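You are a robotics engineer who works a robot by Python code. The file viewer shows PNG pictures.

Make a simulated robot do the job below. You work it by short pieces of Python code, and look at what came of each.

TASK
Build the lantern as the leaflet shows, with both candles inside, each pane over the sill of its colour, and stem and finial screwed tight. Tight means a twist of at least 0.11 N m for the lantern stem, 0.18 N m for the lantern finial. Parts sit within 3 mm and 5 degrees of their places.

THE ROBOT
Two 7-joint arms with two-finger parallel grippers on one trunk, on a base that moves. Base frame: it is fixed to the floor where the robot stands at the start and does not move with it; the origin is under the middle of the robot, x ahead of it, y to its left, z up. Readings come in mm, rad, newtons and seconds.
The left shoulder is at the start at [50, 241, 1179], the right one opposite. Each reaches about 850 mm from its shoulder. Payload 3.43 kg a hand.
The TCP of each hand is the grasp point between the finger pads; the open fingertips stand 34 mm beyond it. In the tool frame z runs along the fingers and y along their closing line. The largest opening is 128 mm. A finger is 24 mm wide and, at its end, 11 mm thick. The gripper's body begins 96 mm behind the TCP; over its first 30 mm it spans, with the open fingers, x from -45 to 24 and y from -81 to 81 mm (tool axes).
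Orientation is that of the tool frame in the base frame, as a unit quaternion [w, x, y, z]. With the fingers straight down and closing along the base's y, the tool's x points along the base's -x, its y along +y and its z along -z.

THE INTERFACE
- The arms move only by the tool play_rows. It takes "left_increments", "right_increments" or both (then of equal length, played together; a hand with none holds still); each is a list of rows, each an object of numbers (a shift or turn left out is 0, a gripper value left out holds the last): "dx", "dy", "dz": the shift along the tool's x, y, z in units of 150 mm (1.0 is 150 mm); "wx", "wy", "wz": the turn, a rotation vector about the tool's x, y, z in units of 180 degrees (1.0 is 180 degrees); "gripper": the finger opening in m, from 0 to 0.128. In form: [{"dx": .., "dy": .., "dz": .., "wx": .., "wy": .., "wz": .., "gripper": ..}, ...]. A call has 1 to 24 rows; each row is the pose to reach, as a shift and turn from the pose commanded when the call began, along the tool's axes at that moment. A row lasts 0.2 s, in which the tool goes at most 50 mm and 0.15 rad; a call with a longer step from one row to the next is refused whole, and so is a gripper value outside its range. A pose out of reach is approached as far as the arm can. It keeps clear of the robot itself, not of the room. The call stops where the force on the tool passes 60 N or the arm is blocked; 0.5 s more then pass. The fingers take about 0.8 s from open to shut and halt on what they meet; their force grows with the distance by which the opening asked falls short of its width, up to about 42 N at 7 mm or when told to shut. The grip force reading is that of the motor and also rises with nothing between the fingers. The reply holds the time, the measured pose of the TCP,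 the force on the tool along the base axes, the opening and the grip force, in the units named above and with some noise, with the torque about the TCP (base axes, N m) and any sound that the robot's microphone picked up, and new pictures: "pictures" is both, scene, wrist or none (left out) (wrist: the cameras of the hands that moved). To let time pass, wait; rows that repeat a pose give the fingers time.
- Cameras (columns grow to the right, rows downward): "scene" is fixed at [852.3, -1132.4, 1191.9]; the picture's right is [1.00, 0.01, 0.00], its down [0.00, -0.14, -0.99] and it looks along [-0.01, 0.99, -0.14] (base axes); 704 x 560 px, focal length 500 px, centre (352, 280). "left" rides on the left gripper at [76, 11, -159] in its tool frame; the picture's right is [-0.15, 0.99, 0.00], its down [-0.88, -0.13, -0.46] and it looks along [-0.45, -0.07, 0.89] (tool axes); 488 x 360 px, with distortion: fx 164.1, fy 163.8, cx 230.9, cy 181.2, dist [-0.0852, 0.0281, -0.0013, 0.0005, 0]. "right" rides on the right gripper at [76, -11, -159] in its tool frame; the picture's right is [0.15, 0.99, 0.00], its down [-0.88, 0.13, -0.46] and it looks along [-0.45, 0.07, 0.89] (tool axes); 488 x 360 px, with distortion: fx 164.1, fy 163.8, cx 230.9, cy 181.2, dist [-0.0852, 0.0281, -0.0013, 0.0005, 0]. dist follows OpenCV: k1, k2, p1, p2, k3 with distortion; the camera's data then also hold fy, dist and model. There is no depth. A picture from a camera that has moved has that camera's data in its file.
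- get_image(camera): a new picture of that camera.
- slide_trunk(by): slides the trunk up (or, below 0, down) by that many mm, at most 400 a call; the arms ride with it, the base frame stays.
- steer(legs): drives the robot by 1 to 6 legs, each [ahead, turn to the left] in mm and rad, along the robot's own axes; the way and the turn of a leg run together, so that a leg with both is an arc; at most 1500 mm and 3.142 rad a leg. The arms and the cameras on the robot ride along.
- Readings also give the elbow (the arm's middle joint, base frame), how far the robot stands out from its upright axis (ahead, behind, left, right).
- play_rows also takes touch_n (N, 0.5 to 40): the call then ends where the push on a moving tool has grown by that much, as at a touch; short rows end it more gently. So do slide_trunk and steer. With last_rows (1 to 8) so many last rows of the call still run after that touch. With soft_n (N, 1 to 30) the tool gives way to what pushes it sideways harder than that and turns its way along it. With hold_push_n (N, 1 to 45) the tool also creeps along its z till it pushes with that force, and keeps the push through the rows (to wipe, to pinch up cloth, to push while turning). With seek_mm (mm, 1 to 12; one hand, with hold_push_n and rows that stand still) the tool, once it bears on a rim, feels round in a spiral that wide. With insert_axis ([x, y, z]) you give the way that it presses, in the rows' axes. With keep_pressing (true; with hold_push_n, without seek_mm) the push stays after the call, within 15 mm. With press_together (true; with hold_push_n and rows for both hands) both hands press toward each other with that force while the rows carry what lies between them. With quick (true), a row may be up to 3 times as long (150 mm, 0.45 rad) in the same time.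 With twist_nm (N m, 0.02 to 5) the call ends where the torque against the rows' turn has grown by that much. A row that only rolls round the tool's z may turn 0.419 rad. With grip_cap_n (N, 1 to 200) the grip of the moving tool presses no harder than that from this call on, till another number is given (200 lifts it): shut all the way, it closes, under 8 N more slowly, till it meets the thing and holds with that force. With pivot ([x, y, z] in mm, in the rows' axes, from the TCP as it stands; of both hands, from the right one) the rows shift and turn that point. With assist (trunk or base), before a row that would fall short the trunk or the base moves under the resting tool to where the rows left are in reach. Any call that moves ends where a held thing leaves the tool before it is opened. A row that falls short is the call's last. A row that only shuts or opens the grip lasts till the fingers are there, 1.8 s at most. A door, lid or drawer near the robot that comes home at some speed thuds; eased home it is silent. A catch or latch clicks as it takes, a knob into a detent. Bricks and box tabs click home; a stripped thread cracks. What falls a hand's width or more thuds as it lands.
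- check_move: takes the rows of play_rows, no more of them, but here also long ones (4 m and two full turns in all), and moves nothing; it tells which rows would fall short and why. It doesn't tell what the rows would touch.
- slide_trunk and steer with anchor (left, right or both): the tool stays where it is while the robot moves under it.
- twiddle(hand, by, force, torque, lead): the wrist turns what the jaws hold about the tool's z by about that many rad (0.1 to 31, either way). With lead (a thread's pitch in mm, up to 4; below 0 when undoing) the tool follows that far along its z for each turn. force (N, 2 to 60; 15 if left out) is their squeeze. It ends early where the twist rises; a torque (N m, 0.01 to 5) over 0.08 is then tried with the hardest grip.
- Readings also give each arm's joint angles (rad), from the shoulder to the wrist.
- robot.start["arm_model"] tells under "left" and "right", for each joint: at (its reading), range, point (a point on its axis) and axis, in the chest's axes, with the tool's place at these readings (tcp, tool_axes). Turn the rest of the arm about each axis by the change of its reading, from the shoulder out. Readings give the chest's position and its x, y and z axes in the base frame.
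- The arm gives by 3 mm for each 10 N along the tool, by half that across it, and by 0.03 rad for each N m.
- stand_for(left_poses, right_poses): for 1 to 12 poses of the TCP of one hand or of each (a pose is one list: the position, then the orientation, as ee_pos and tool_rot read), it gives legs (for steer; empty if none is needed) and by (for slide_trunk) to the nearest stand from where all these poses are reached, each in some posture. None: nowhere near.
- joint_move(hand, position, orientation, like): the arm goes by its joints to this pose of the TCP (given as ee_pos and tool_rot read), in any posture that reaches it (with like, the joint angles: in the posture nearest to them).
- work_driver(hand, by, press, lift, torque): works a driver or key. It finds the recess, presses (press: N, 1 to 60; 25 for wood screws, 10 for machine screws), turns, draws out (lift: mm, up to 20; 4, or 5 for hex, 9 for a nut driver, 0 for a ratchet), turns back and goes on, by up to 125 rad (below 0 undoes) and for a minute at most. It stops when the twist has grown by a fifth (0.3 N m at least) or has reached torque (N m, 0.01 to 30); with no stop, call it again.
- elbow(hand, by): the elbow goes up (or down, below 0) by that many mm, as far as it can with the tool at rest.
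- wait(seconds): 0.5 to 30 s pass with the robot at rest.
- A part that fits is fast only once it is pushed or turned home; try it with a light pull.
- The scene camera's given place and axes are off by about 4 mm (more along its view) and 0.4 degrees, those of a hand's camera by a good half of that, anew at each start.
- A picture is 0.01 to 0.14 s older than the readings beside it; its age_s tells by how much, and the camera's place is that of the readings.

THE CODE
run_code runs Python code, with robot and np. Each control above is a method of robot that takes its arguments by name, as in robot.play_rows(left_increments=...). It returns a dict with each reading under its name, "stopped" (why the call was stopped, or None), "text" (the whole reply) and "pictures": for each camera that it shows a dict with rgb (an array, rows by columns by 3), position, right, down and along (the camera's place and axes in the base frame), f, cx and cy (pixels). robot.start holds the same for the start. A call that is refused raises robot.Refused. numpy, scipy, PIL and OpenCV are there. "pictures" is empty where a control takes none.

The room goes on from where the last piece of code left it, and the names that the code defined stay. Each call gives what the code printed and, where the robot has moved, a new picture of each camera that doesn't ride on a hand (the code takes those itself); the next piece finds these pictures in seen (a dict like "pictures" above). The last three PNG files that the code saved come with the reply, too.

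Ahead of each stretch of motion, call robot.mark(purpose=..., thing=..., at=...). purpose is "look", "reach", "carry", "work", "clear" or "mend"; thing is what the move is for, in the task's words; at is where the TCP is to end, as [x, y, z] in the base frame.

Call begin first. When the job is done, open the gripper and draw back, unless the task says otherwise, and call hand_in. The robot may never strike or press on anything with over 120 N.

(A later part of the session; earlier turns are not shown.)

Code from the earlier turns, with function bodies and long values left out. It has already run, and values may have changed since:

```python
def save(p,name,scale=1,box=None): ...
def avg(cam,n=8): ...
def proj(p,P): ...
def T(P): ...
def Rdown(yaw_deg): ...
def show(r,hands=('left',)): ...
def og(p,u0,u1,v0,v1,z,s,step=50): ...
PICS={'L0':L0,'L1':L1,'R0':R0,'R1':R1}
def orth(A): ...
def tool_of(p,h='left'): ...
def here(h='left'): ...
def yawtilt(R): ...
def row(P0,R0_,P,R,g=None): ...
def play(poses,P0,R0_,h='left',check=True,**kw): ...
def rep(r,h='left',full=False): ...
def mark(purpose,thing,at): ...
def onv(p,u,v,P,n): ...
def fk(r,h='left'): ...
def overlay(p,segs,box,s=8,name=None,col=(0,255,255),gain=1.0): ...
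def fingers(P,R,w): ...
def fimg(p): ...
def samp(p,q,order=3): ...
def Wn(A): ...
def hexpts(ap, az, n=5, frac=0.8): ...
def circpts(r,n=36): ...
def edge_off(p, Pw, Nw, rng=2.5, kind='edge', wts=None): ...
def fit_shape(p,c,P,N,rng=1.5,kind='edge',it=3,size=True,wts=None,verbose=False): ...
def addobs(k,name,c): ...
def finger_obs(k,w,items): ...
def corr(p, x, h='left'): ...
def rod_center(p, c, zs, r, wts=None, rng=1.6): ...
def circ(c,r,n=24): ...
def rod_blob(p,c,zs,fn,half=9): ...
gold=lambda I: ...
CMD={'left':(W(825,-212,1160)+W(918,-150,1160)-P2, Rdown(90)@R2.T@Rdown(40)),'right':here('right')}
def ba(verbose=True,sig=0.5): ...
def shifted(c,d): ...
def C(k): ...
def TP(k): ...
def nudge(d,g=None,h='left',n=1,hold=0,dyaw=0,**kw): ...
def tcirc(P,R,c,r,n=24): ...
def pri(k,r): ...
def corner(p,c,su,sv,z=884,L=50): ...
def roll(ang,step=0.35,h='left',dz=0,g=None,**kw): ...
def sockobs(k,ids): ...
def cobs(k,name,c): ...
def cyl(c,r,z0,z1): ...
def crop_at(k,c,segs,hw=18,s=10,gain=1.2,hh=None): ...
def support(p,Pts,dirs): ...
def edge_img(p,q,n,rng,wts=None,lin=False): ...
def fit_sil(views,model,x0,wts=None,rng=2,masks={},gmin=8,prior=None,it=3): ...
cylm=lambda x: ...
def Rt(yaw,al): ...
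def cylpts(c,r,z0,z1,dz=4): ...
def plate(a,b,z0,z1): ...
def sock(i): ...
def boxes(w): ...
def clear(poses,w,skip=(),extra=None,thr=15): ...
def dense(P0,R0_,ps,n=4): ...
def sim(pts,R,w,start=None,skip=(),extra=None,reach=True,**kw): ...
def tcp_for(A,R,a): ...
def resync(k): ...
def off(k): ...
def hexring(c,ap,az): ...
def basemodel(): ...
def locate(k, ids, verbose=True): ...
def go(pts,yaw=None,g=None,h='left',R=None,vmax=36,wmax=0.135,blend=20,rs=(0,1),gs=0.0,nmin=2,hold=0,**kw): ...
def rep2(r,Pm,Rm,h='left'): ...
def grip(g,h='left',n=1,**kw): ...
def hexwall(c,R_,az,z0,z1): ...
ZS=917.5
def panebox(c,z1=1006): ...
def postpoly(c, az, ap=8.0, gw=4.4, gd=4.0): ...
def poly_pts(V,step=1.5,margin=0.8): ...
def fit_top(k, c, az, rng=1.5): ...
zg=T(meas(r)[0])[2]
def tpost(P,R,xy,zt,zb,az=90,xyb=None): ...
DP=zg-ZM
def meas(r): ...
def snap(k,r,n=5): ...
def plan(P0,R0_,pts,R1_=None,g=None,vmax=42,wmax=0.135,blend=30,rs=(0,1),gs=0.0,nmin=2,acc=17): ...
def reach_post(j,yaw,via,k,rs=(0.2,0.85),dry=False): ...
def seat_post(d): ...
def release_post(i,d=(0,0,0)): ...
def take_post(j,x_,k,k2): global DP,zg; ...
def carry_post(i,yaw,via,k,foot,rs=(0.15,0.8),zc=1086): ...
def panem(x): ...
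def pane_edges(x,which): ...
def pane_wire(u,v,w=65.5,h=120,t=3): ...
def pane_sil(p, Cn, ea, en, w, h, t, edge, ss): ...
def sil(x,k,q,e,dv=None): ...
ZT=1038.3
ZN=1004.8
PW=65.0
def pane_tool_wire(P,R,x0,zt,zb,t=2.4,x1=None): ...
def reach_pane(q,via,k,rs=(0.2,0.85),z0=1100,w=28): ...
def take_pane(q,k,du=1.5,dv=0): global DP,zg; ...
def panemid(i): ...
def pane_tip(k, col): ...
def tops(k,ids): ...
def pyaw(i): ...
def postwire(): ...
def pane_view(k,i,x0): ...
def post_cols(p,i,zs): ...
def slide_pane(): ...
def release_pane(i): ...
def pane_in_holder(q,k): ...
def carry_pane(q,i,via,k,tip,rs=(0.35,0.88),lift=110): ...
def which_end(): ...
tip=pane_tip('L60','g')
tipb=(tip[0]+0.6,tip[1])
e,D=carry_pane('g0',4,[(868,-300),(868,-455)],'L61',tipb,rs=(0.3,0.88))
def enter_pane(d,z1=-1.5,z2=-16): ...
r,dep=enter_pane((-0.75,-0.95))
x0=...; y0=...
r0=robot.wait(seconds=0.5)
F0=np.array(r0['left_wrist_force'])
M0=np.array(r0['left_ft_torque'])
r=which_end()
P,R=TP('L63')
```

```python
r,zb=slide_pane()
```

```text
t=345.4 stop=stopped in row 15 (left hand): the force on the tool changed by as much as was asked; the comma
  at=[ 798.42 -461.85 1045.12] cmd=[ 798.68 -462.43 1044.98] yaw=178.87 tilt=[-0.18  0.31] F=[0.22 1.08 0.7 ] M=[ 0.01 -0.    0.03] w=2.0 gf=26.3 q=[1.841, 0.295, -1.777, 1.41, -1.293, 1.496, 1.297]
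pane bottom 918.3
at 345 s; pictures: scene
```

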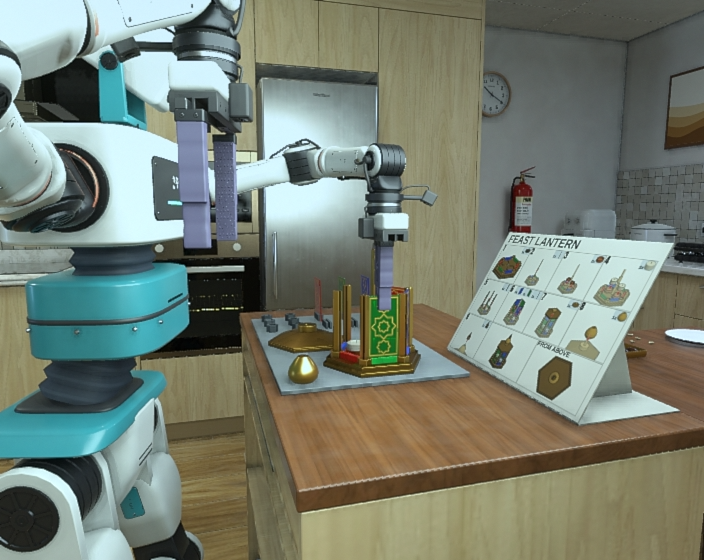

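```python
release_pane(4)
r=reach_pane('r1',[(745,-440,1100),(750,-300,1100)],'L64',w=16)
print(pane_in_holder('r1','L64'), off('L64'))
```

```text
t=346.1 stop=None
  at=[ 798.39 -461.9  1045.04] cmd=[ 798.68 -462.43 1044.98] yaw=178.85 tilt=[-0.19  0.32] F=[-0.06 -0.19 -0.1 ] M=[-0.02 -0.03  0.02] w=15.8 gf=0.1 q=[1.841, 0.295, -1.777, 1.41, -1.293, 1.496, 1.299]
22 rows every row is in reach {'stem': (13.0, 'body', 0), 'pane4': (6.5, 'tip-1', 0), 'r1': (14.8, 'tip1', 87)}
t=351.0 stop=None
  at=[ 780.51   36.39 1052.32] cmd=[ 781.    35.7 1052. ] yaw=90.31 tilt=[0.02 0.14] F=[ 1.29  0.13 -0.2 ] M=[-0.02 -0.01 -0.02] w=18.1 gf=0.0 q=[1.805, 1.567, -1.597, 1.676, -1.548, 1.777, -1.215]
[[-0.84  0.26]
 [ 3.1   0.04]] [ 0.49 -0.69 -0.32]
at 351 s; pictures: scene, a.png
```

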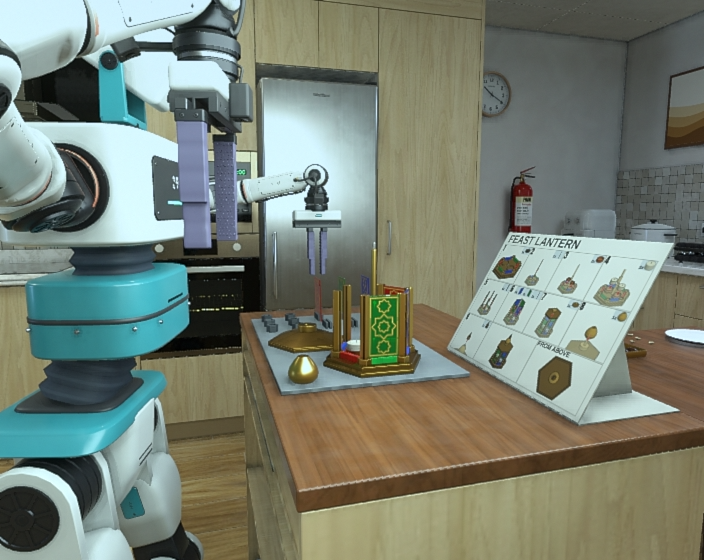

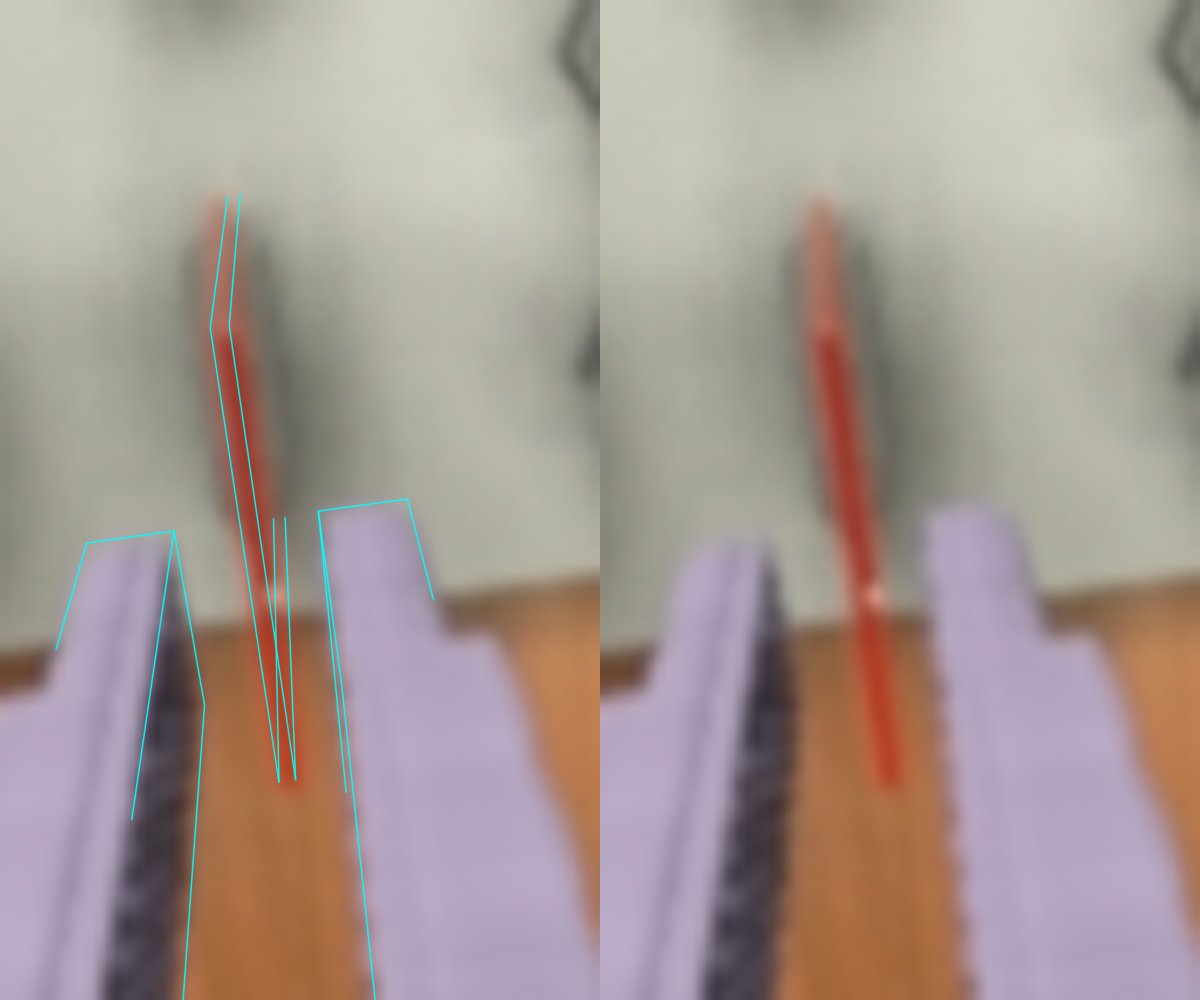

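```python
r=take_pane('r1','L64',du=2.3,dv=0.6)
snap('L65',r); tip=pane_tip('L65','r'); print(tip,zg,DP)
P,R=TP('L65')
a=overlay(C('L65'),pane_tool_wire(P,R,tip[0]-PW/2,zg-ZN,DP),(205,105,265,205),10,gain=1.3); b=overlay(C('L65'),[],(205,105,265,205),10,gain=1.3); save(np.hstack([a,b]),'a.png')
print(panemid(3),pyaw(3))
m=panemid(3); zc=ZT+19+DP; c=T(CMD['left'][0])
path=[c+[0,0,110],(770,-150,zc),(735,-330,zc),(*m,zc),(*m,ZT+4+DP)]
sim(path,Rdown(pyaw(3)),2.4,extra={'pane':([-33,-1.5,10],[33,1.5,DP])},rs=(0.35,0.88),blend=[60,45,45,10],vmax=42)
```

```text
t=352.2 stop=None
  at=[ 784.83   37.02 1013.53] cmd=[ 783.6    35.89 1014.61] yaw=90.24 tilt=[-0.05  0.07] F=[ 0.12  0.38 -0.7 ] M=[-0.01 -0.01 -0.01] w=18.1 gf=0.1 q=[1.73, 1.573, -1.644, 1.677, -1.562, 1.656, -1.222]
t=353.3 stop=None
  at=[ 783.92   36.84 1014.44] cmd=[ 783.6    35.89 1014.61] yaw=90.05 tilt=[-0.1   0.06] F=[-0.29  0.09 -0.1 ] M=[-0.02  0.04 -0.02] w=1.6 gf=41.7 q=[1.728, 1.573, -1.641, 1.677, -1.562, 1.658, -1.225]
(np.float64(33.800000000000225), np.float64(-0.4518198839088959), np.float64(0.1100284780607425)) 1014.4446819803112 126.9446819803112
[ 745.25 -427.58] 119.03
18 rows every row is in reach {'set4': (2.8, 'pane', 71), 'set3': (2.8, 'pane', 71), 'pane4': (7.5, 'pane', 71)}
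at 353 s; pictures: scene, a.png
```

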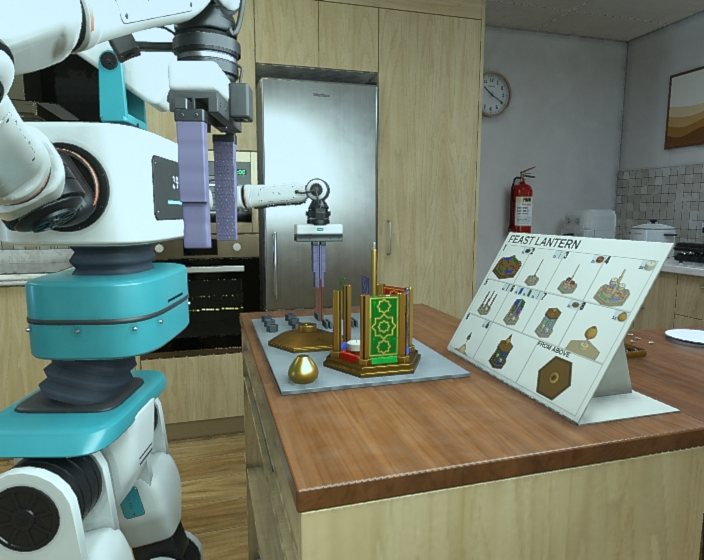

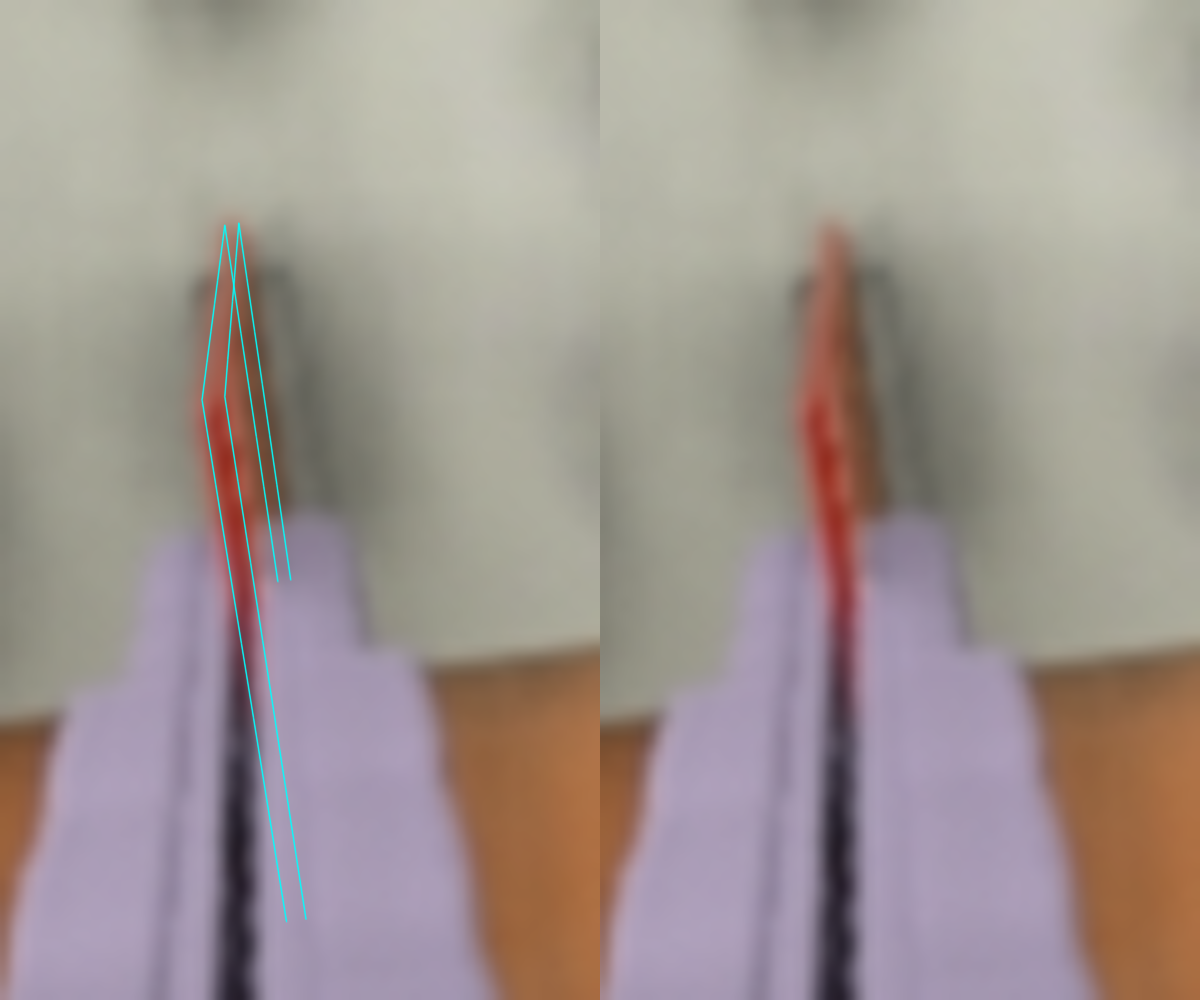

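```python
tipb=(tip[0]+0.7,tip[1]); x0=tipb[0]-PW/2; y0=tipb[1]
e,D=carry_pane('r1',3,[(770,-150),(735,-330)],'L66',tipb,rs=(0.35,0.88))
```

```text
17 rows every row is in reach {'set4': (2.8, 'pane', 67), 'set3': (2.8, 'pane', 67), 'pane4': (8.8, 'pane', 67)}
t=357.1 stop=None
  at=[ 744.68 -424.49 1168.38] cmd=[ 744.   -425.98 1169.24] yaw=119.19 tilt=[-0.02  0.23] F=[ 0.62 -0.71 -0.9 ] M=[0.02 0.   0.01] w=1.8 gf=26.2 q=[2.047, 0.415, -1.625, 1.574, -1.133, 1.71, 0.358]
  post 0 [-0.41 -2.  ] -10.5 0.63
  post 1 [ 2.26 -2.5 ] -14.6 0.51
  post 2 [0.4  0.26] 1.4 0.71
  post 4 [ 0.41 -0.36] -0.2 0.71
  post 5 [-0.18  0.28] 2.4 0.9
near 4 pane foot by pose [0.75 2.08] by command [0.12 0.07] median post shift [ 0.4  -0.36]
at 357 s; pictures: scene, a.png, b.png
```

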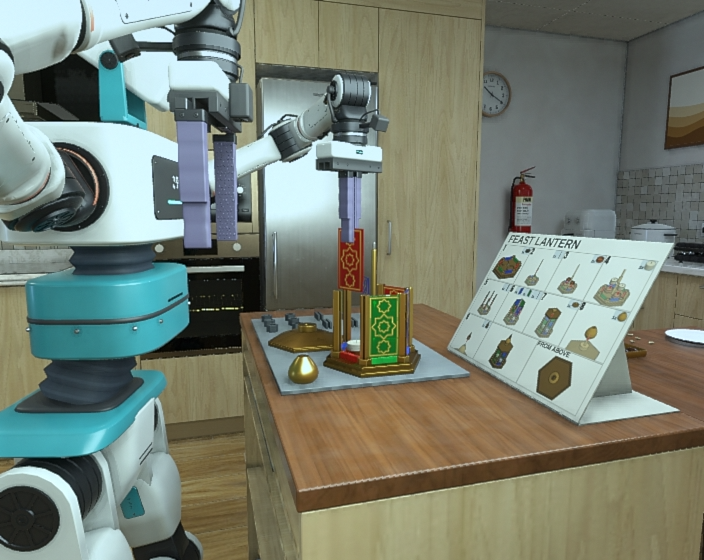

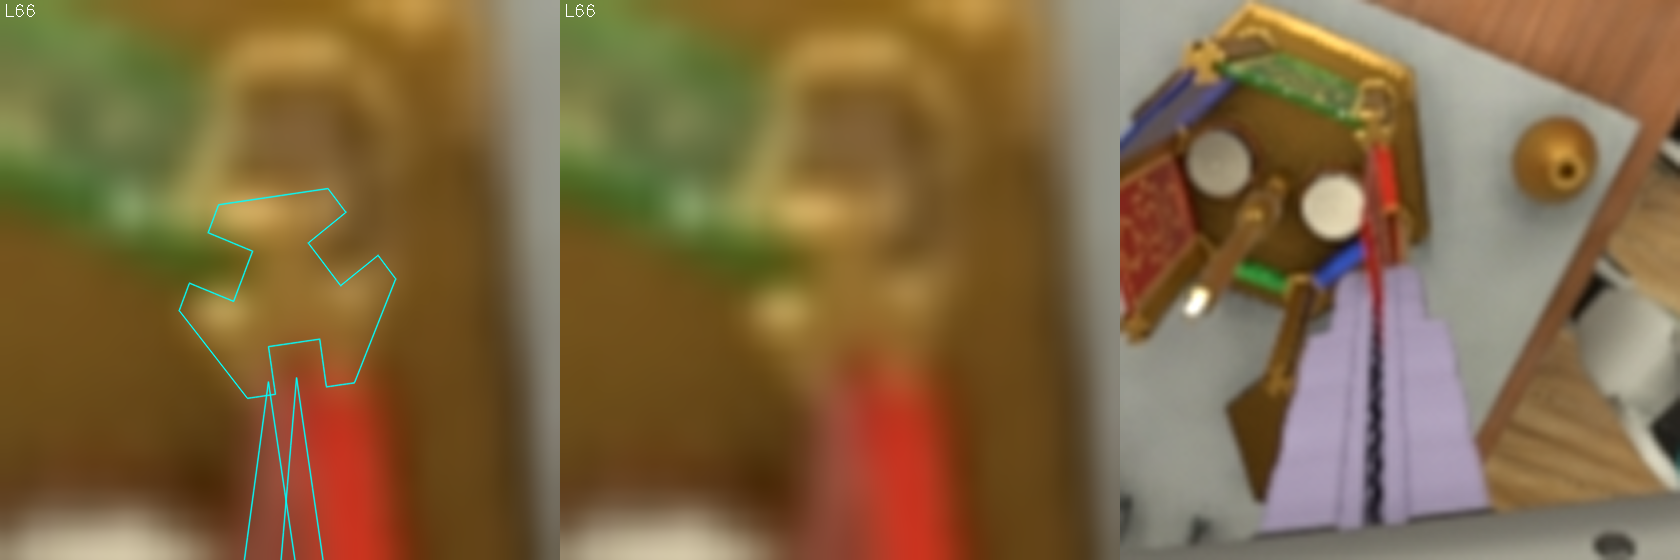

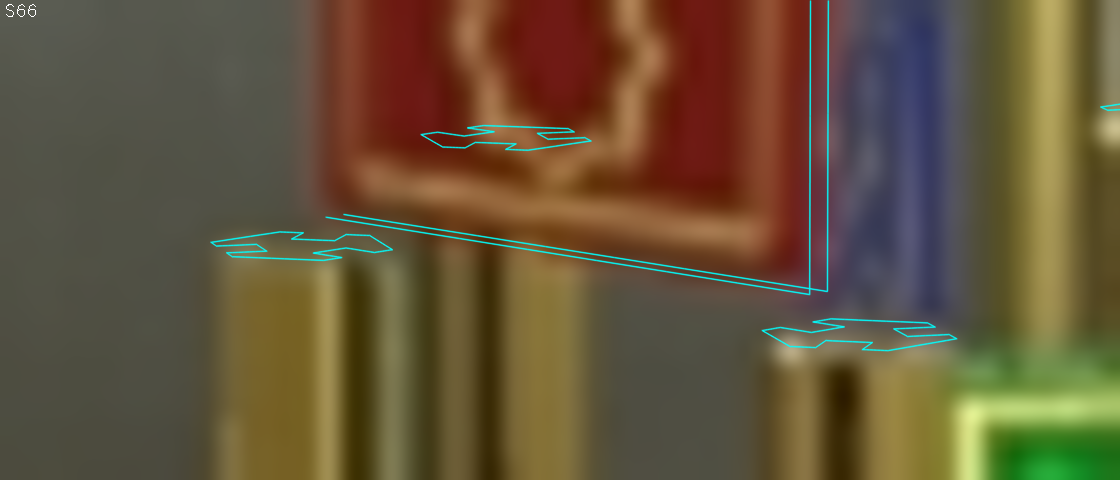

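```python
def frame_lines(k,i,zlo,zhi,show=False):
    # bright frame lines of a pane, as offsets along the pane from its nominal middle (mid-plane)
    p=C(k); m=panemid(i); a=np.radians(pyaw(i)+180); ex=np.array([np.cos(a),np.sin(a)])
    ss=np.arange(-36,36.01,0.1); zs=np.arange(zlo,zhi,1.0); S_,Z_=np.meshgrid(ss,zs)
    I=samp(p,proj(p,Wn(np.c_[m[0]+ex[0]*S_.ravel(),m[1]+ex[1]*S_.ravel(),Z_.ravel()]))).reshape(*S_.shape,3)
    Y=np.median(I@[0.299,0.587,0.114],0); out=[]
    for s in (-27,27):
        mm=abs(ss-s)<4.5; y=Y[mm]; j=np.argmax(y); w=np.clip(y-(y.max()+y.min())/2,0,None); out.append((w*ss[mm]).sum()/w.sum())
    if show: print(np.round(Y[::10]))
    return np.array(out), np.mean(out), out[1]-out[0]
print('green hover',frame_lines('S61',4,1055,1110))
print('green in',frame_lines('S63',4,1050,1105))
print('green seated',frame_lines('S66',4,960,1020))
print('red hover',frame_lines('S66',3,1055,1110,True))
print('red hover hi',frame_lines('S66',3,1110,1145,True))
tops('L66',[2,4,5])
for j in range(2):
    r=robot.wait(seconds=0.5) if False else None
P,R=TP('L66')
a=overlay(C('L66'),pane_tool_wire(P,R,x0,zg-ZN,DP),(205,105,265,205),10,gain=1.3); b=overlay(C('L66'),[],(205,105,265,205),10,gain=1.3); save(np.hstack([a,b]),'a.png')
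```

```text
green hover (array([-25.4 ,  27.95]), np.float64(1.2755309395057477), np.float64(53.34603520871789))
green in (array([-26.87,  27.92]), np.float64(0.5257935823038231), np.float64(54.78425020069924))
green seated (array([-27.2 ,  26.94]), np.float64(-0.13053607581060334), np.float64(54.13791342766137))
[89. 81. 72. 68. 75. 83. 84. 75. 62. 53. 49. 48. 47. 48. 51. 57. 48. 47. 47. 47. 54. 50. 61. 77. 90. 90. 88. 78. 62. 54. 54. 57. 52. 48. 49. 49. 48. 52. 54.
 59. 64. 72. 89. 83. 79. 72. 67. 55. 49. 48. 49. 47. 47. 53. 47. 46. 45. 47. 52. 61. 75. 91. 97. 88. 71. 56. 53. 56. 65. 74. 82. 84. 85.]
red hover (array([-30.21,  25.89]), np.float64(-2.1604717861989595), np.float64(56.10483599608928))
[131. 119. 100.  85.  85.  93.  99.  90.  74.  59.  52.  50.  49.  52.  65.  74.  75.  76.  76.  75.  66.  60.  61.  70.  75.  75.  74.  74.  76.  78.  81.
  90.  97.  98. 101. 106. 105.  97.  93.  91.  89.  88.  87.  91.  87.  83.  68.  55.  51.  55.  52.  50.  51.  51.  51.  49.  46.  46.  50.  62.  85. 111.
 122. 109.  83.  62.  53.  54.  64.  81.  97. 110. 117.]
red hover hi (array([-30.03,  25.97]), np.float64(-2.0297279705833926), np.float64(55.99356579840487))
  post 2 [0.4  0.26] 1.4 0.71
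  post 4 [ 0.41 -0.36] -0.2 0.71
  post 5 [-0.18  0.28] 2.4 0.9
at 357 s; pictures: a.png
```

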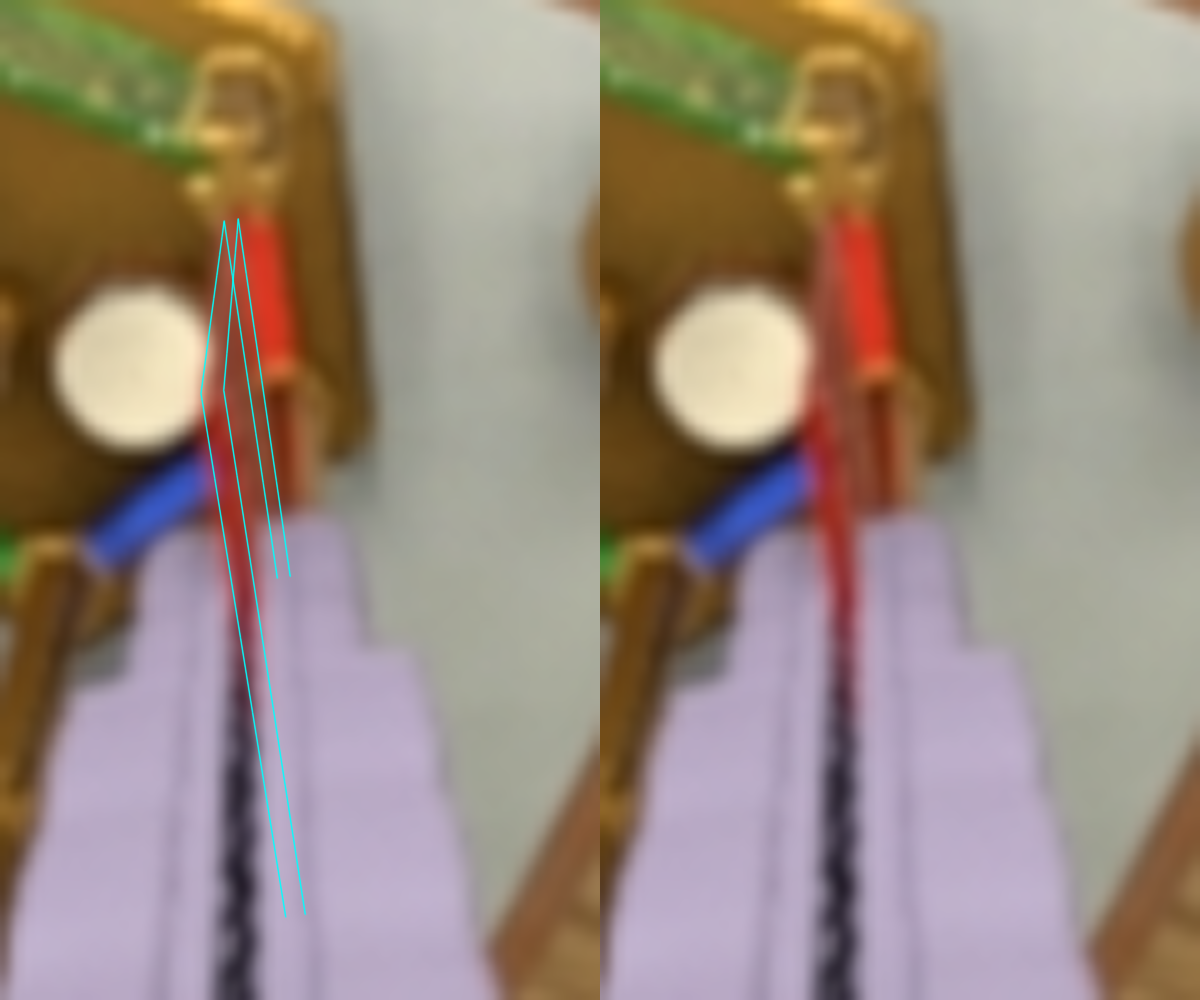

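```python
def check_foot(k,i,r,ids):
    snap(k,r); P,R=TP(k); e=T(P+R@[x0,y0,DP]); near=pane_view(k,i,x0); D=tops(k,ids); rel=e[:2]-panemid(i)-np.mean(list(D.values()),0)
    a=np.radians(pyaw(i)+180); ex=np.array([np.cos(a),np.sin(a)]); ey=np.array([ex[1],-ex[0]])
    print('foot z',round(e[2],1),'rel to posts',rel,'along',round(rel@ex,2),'across',round(rel@ey,2),'ex',ex,'ey',ey)
    PICS['S'+k[1:]]=avg('scene',6); print('scene lines',frame_lines('S'+k[1:],i,1055,1110))
    save(crop_at('S'+k[1:],(*panemid(i),ZT+4),postwire()+pane_tool_wire(P,R,x0,zg-ZN,DP),hw=28,hh=12,s=20,gain=1.1),'b.png'); return rel
r=nudge((-0.1,-2.1,-1.5),vmax=2.5)
rel=check_foot('L67',3,r,[2,4,5])
```

```text
t=357.7 stop=None
  at=[ 743.47 -427.67 1167.01] cmd=[ 743.9  -428.08 1167.74] yaw=119.21 tilt=[-0.13  0.25] F=[ 0.11  0.7  -0.3 ] M=[ 0.01  0.02 -0.02] w=1.8 gf=26.3 q=[2.044, 0.408, -1.625, 1.573, -1.134, 1.707, 0.361]
  post 2 [-0.36 -0.39] 1.4 0.81
  post 4 [-0.69 -1.02] 0.2 0.65
  post 5 [-1.17 -0.5 ] 2.9 0.91
foot z 1040.1 rel to posts [ 0.03 -0.44] along 0.4 across 0.19 ex [ 0.49 -0.87] ey [-0.87 -0.49]
scene lines (array([-30.23,  26.02]), np.float64(-2.1015551735234794), np.float64(56.24693776033809))
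at 358 s; pictures: scene, a.png, b.png
```

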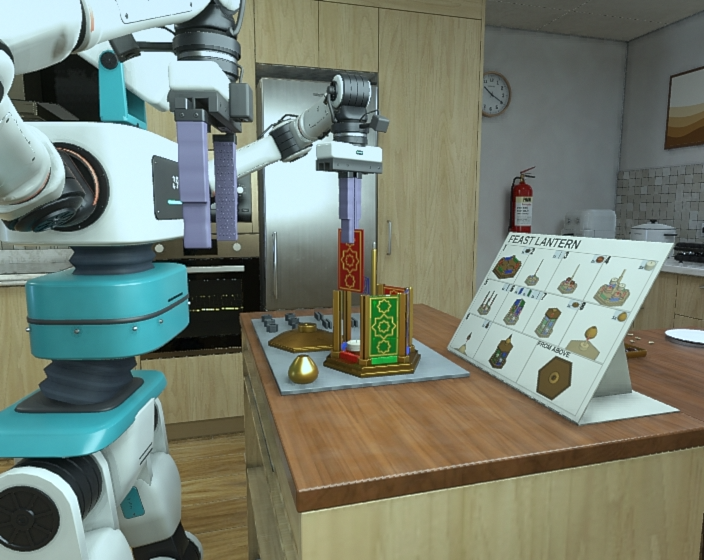

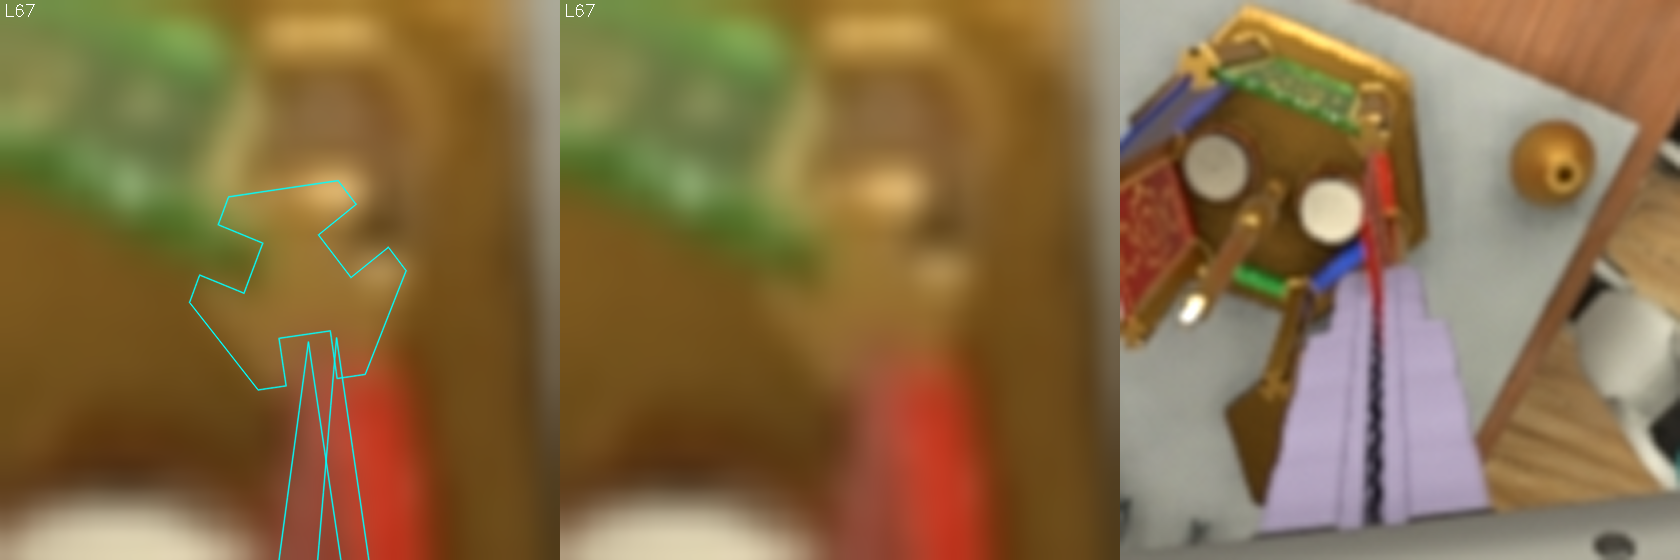

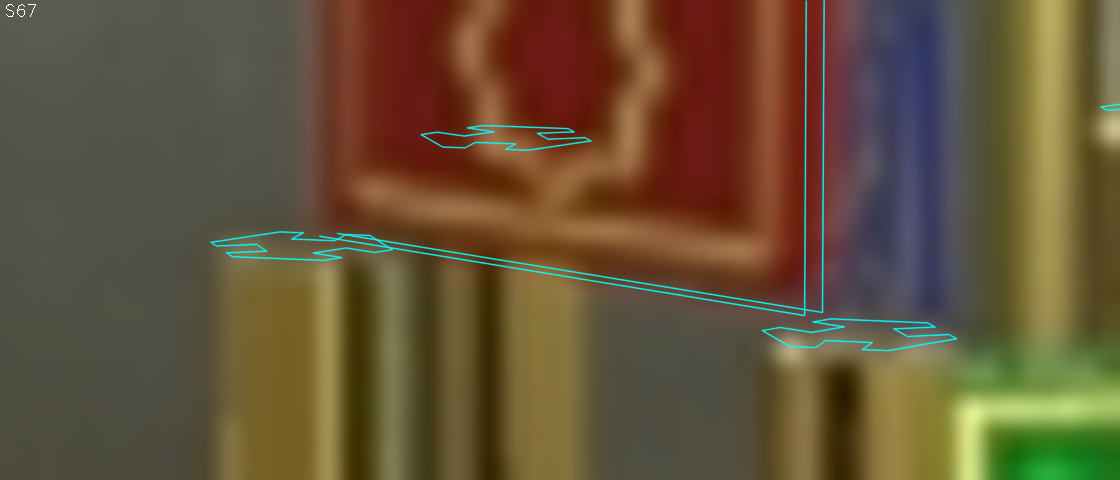

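```python
r,dep=enter_pane((0.25,0.15),z1=-1,z2=-14)
if dep>6: r,zb=slide_pane()
```

```text
t=358.9 stop=stopped in row 3 (left hand): the force on the tool changed by as much as was asked; the comman
  at=[ 743.65 -427.28 1164.35] cmd=[ 744.15 -427.93 1164.33] yaw=119.31 tilt=[-0.11  0.2 ] F=[-0.58  1.53 -0.5 ] M=[-0.01  0.    0.02] w=1.8 gf=26.1 q=[2.04, 0.41, -1.627, 1.578, -1.138, 1.702, 0.363]
below post tops 0.9
at 359 s; pictures: scene
```

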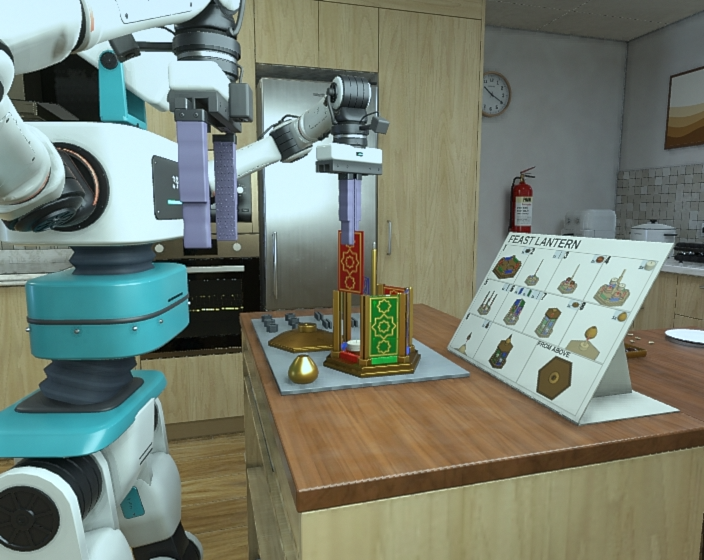

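```python
r=which_end()
print('bottom',T(meas(r)[0])[2]-DP)
rel=check_foot('L68',3,r,[2,4,5])
```

```text
t=360.1 stop=None
  at=[ 744.19 -427.91 1164.35] cmd=[ 744.15 -427.93 1161.83] yaw=119.17 tilt=[-0.05  0.06] F=[0.13 1.11 4.5 ] M=[-0.1  -0.02 -0.02] w=1.8 gf=26.0 q=[2.039, 0.41, -1.627, 1.576, -1.14, 1.7, 0.363]
tool F [-0.91 -0.65 -4.5 ] tool M [-0.03  0.1   0.02] bearing x 45.0
bottom 1037.4014974017264
  post 2 [0.24 0.11] -1.3 0.79
  post 4 [ 0.31 -1.06] 0.3 0.73
  post 5 [-0.8  -0.05] 4.9 0.89
foot z 1037.4 rel to posts [ 0.28 -1.4 ] along 1.36 across 0.43 ex [ 0.49 -0.87] ey [-0.87 -0.49]
scene lines (array([-27.47,  26.02]), np.float64(-0.7231741037026609), np.float64(53.495777948451995))
at 360 s; pictures: scene, a.png, b.png
```

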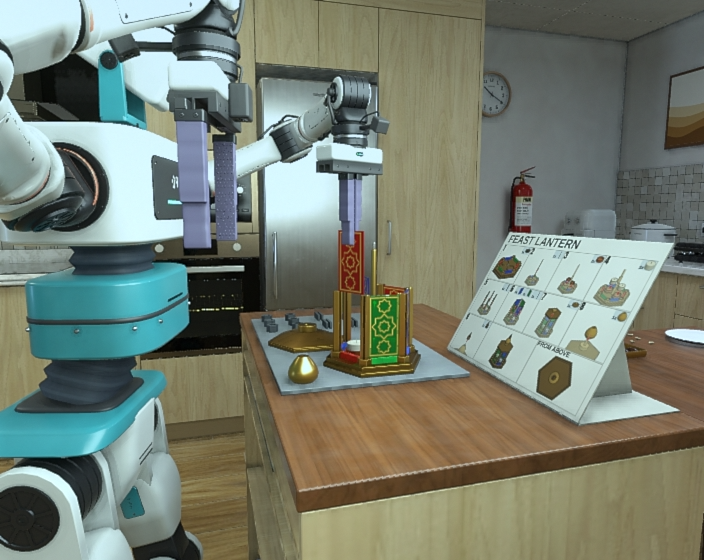

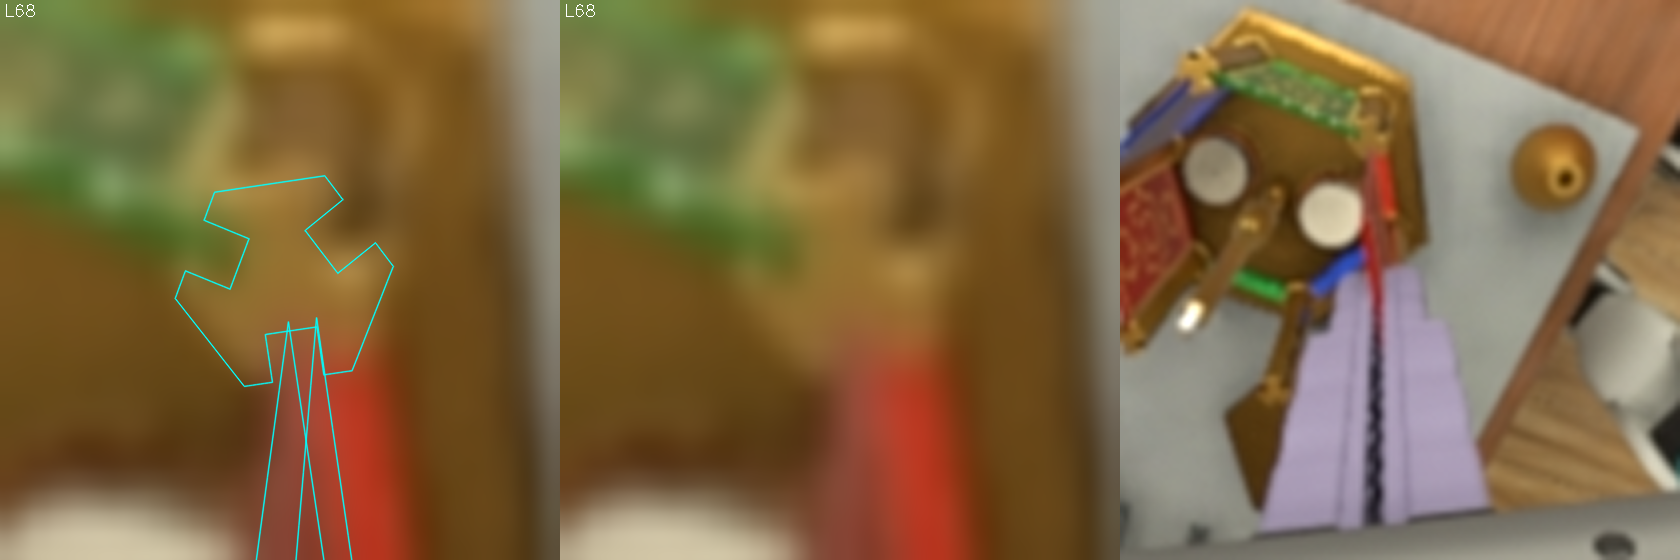

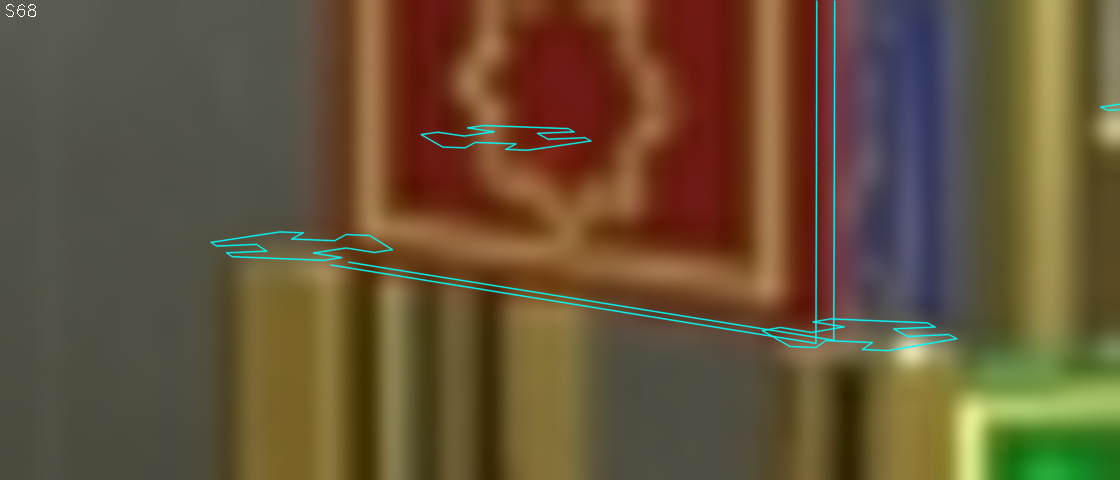

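```python
mark('mend','red pane',(*panemid(3),ZS+DP))
c=T(CMD['left'][0])
r=go([c+[0,0,4],c+[-0.2,1.0,4.5]],vmax=3,blend=1)
rel=check_foot('L69',3,r,[2,4,5])
```

```text
t=360.8 stop=None
  at=[ 743.55 -426.23 1164.67] cmd=[ 743.95 -426.93 1166.33] yaw=119.14 tilt=[-0.18  0.19] F=[-0.35 -0.1   0.2 ] M=[-0.03  0.04  0.01] w=1.8 gf=26.4 q=[2.04, 0.412, -1.625, 1.578, -1.138, 1.705, 0.361]
  post 2 [-0.15 -0.51] -0.6 0.82
  post 4 [-0.76 -0.72] -2.3 0.72
  post 5 [-1.37 -0.17] 2.0 0.89
foot z 1037.7 rel to posts [0.04 0.71] along -0.6 across -0.38 ex [ 0.49 -0.87] ey [-0.87 -0.49]
scene lines (array([-30.23,  25.88]), np.float64(-2.1755339916144933), np.float64(56.11572729794552))
at 361 s; pictures: scene, a.png, b.png
```

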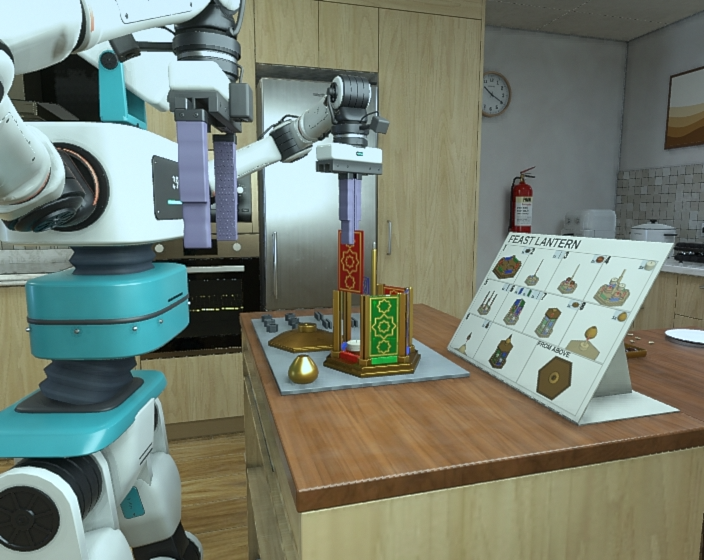

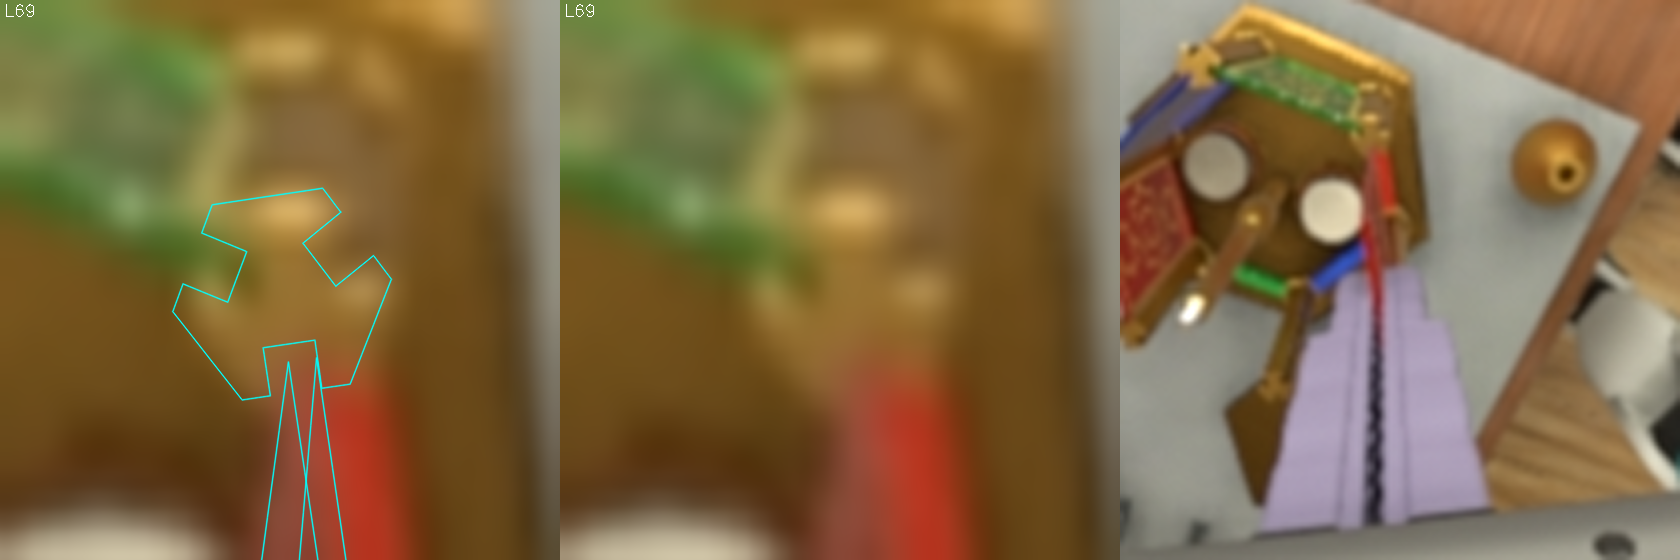

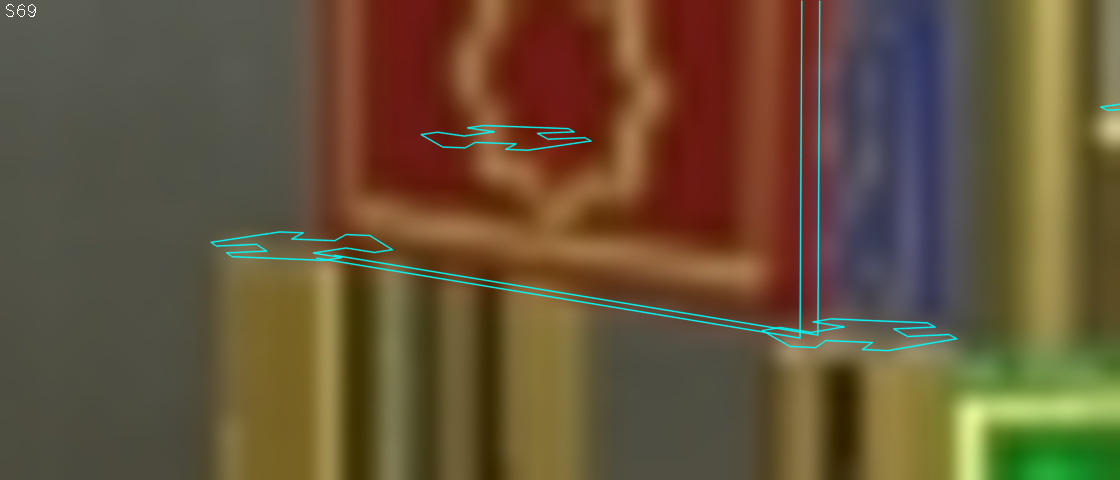

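```python
mark('carry','red pane',(*panemid(3),ZS+DP))
c=T(CMD['left'][0]); r=go([c+[0,0,-13]],vmax=2.2,touch_n=3.5)
dep=ZT-(T(meas(r)[0])[2]-DP); print('below post tops',round(dep,1))
if dep>6: r,zb=slide_pane()
```

```text
t=362.0 stop=stopped in row 4 (left hand): the force on the tool changed by as much as was asked; the comman
  at=[ 743.83 -427.15 1165.19] cmd=[ 743.95 -426.93 1165.17] yaw=119.26 tilt=[-0.07  0.27] F=[ 0.07 -0.12  0.4 ] M=[-0.01 -0.03  0.  ] w=1.8 gf=26.2 q=[2.039, 0.41, -1.625, 1.578, -1.14, 1.703, 0.365]
below post tops 0.1
at 362 s; pictures: scene
```

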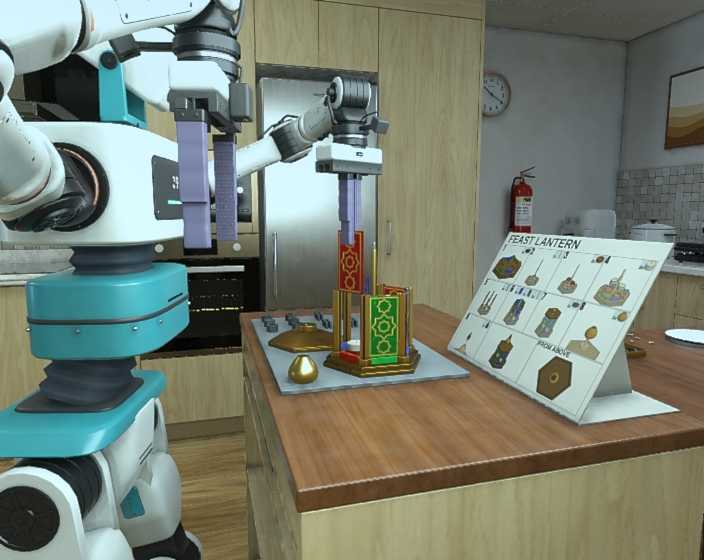

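```python
r=which_end()
print('bottom',T(meas(r)[0])[2]-DP)
rel=check_foot('L70',3,r,[2,4,5])
```

```text
t=363.3 stop=None
  at=[ 743.5  -426.88 1164.71] cmd=[ 743.95 -426.93 1162.67] yaw=119.20 tilt=[ 0.22 -0.13] F=[-1.13 -0.29  5.4 ] M=[-0.14 -0.08  0.  ] w=1.8 gf=25.5 q=[2.037, 0.417, -1.623, 1.587, -1.143, 1.696, 0.367]
tool F [-0.28  1.11 -5.4 ] tool M [ 0.    0.16 -0.  ] bearing x 35.0
bottom 1037.7655667203521
  post 2 [0.56 0.47] 1.0 0.83
  post 4 [-0.07 -0.58] 3.0 0.72
  post 5 [-0.3   0.23] 4.3 0.89
foot z 1037.8 rel to posts [ 0.05 -1.16] along 1.04 across 0.51 ex [ 0.49 -0.87] ey [-0.87 -0.49]
scene lines (array([-27.5 ,  26.05]), np.float64(-0.7208354841634197), np.float64(53.5489941226222))
at 363 s; pictures: scene, a.png, b.png
```

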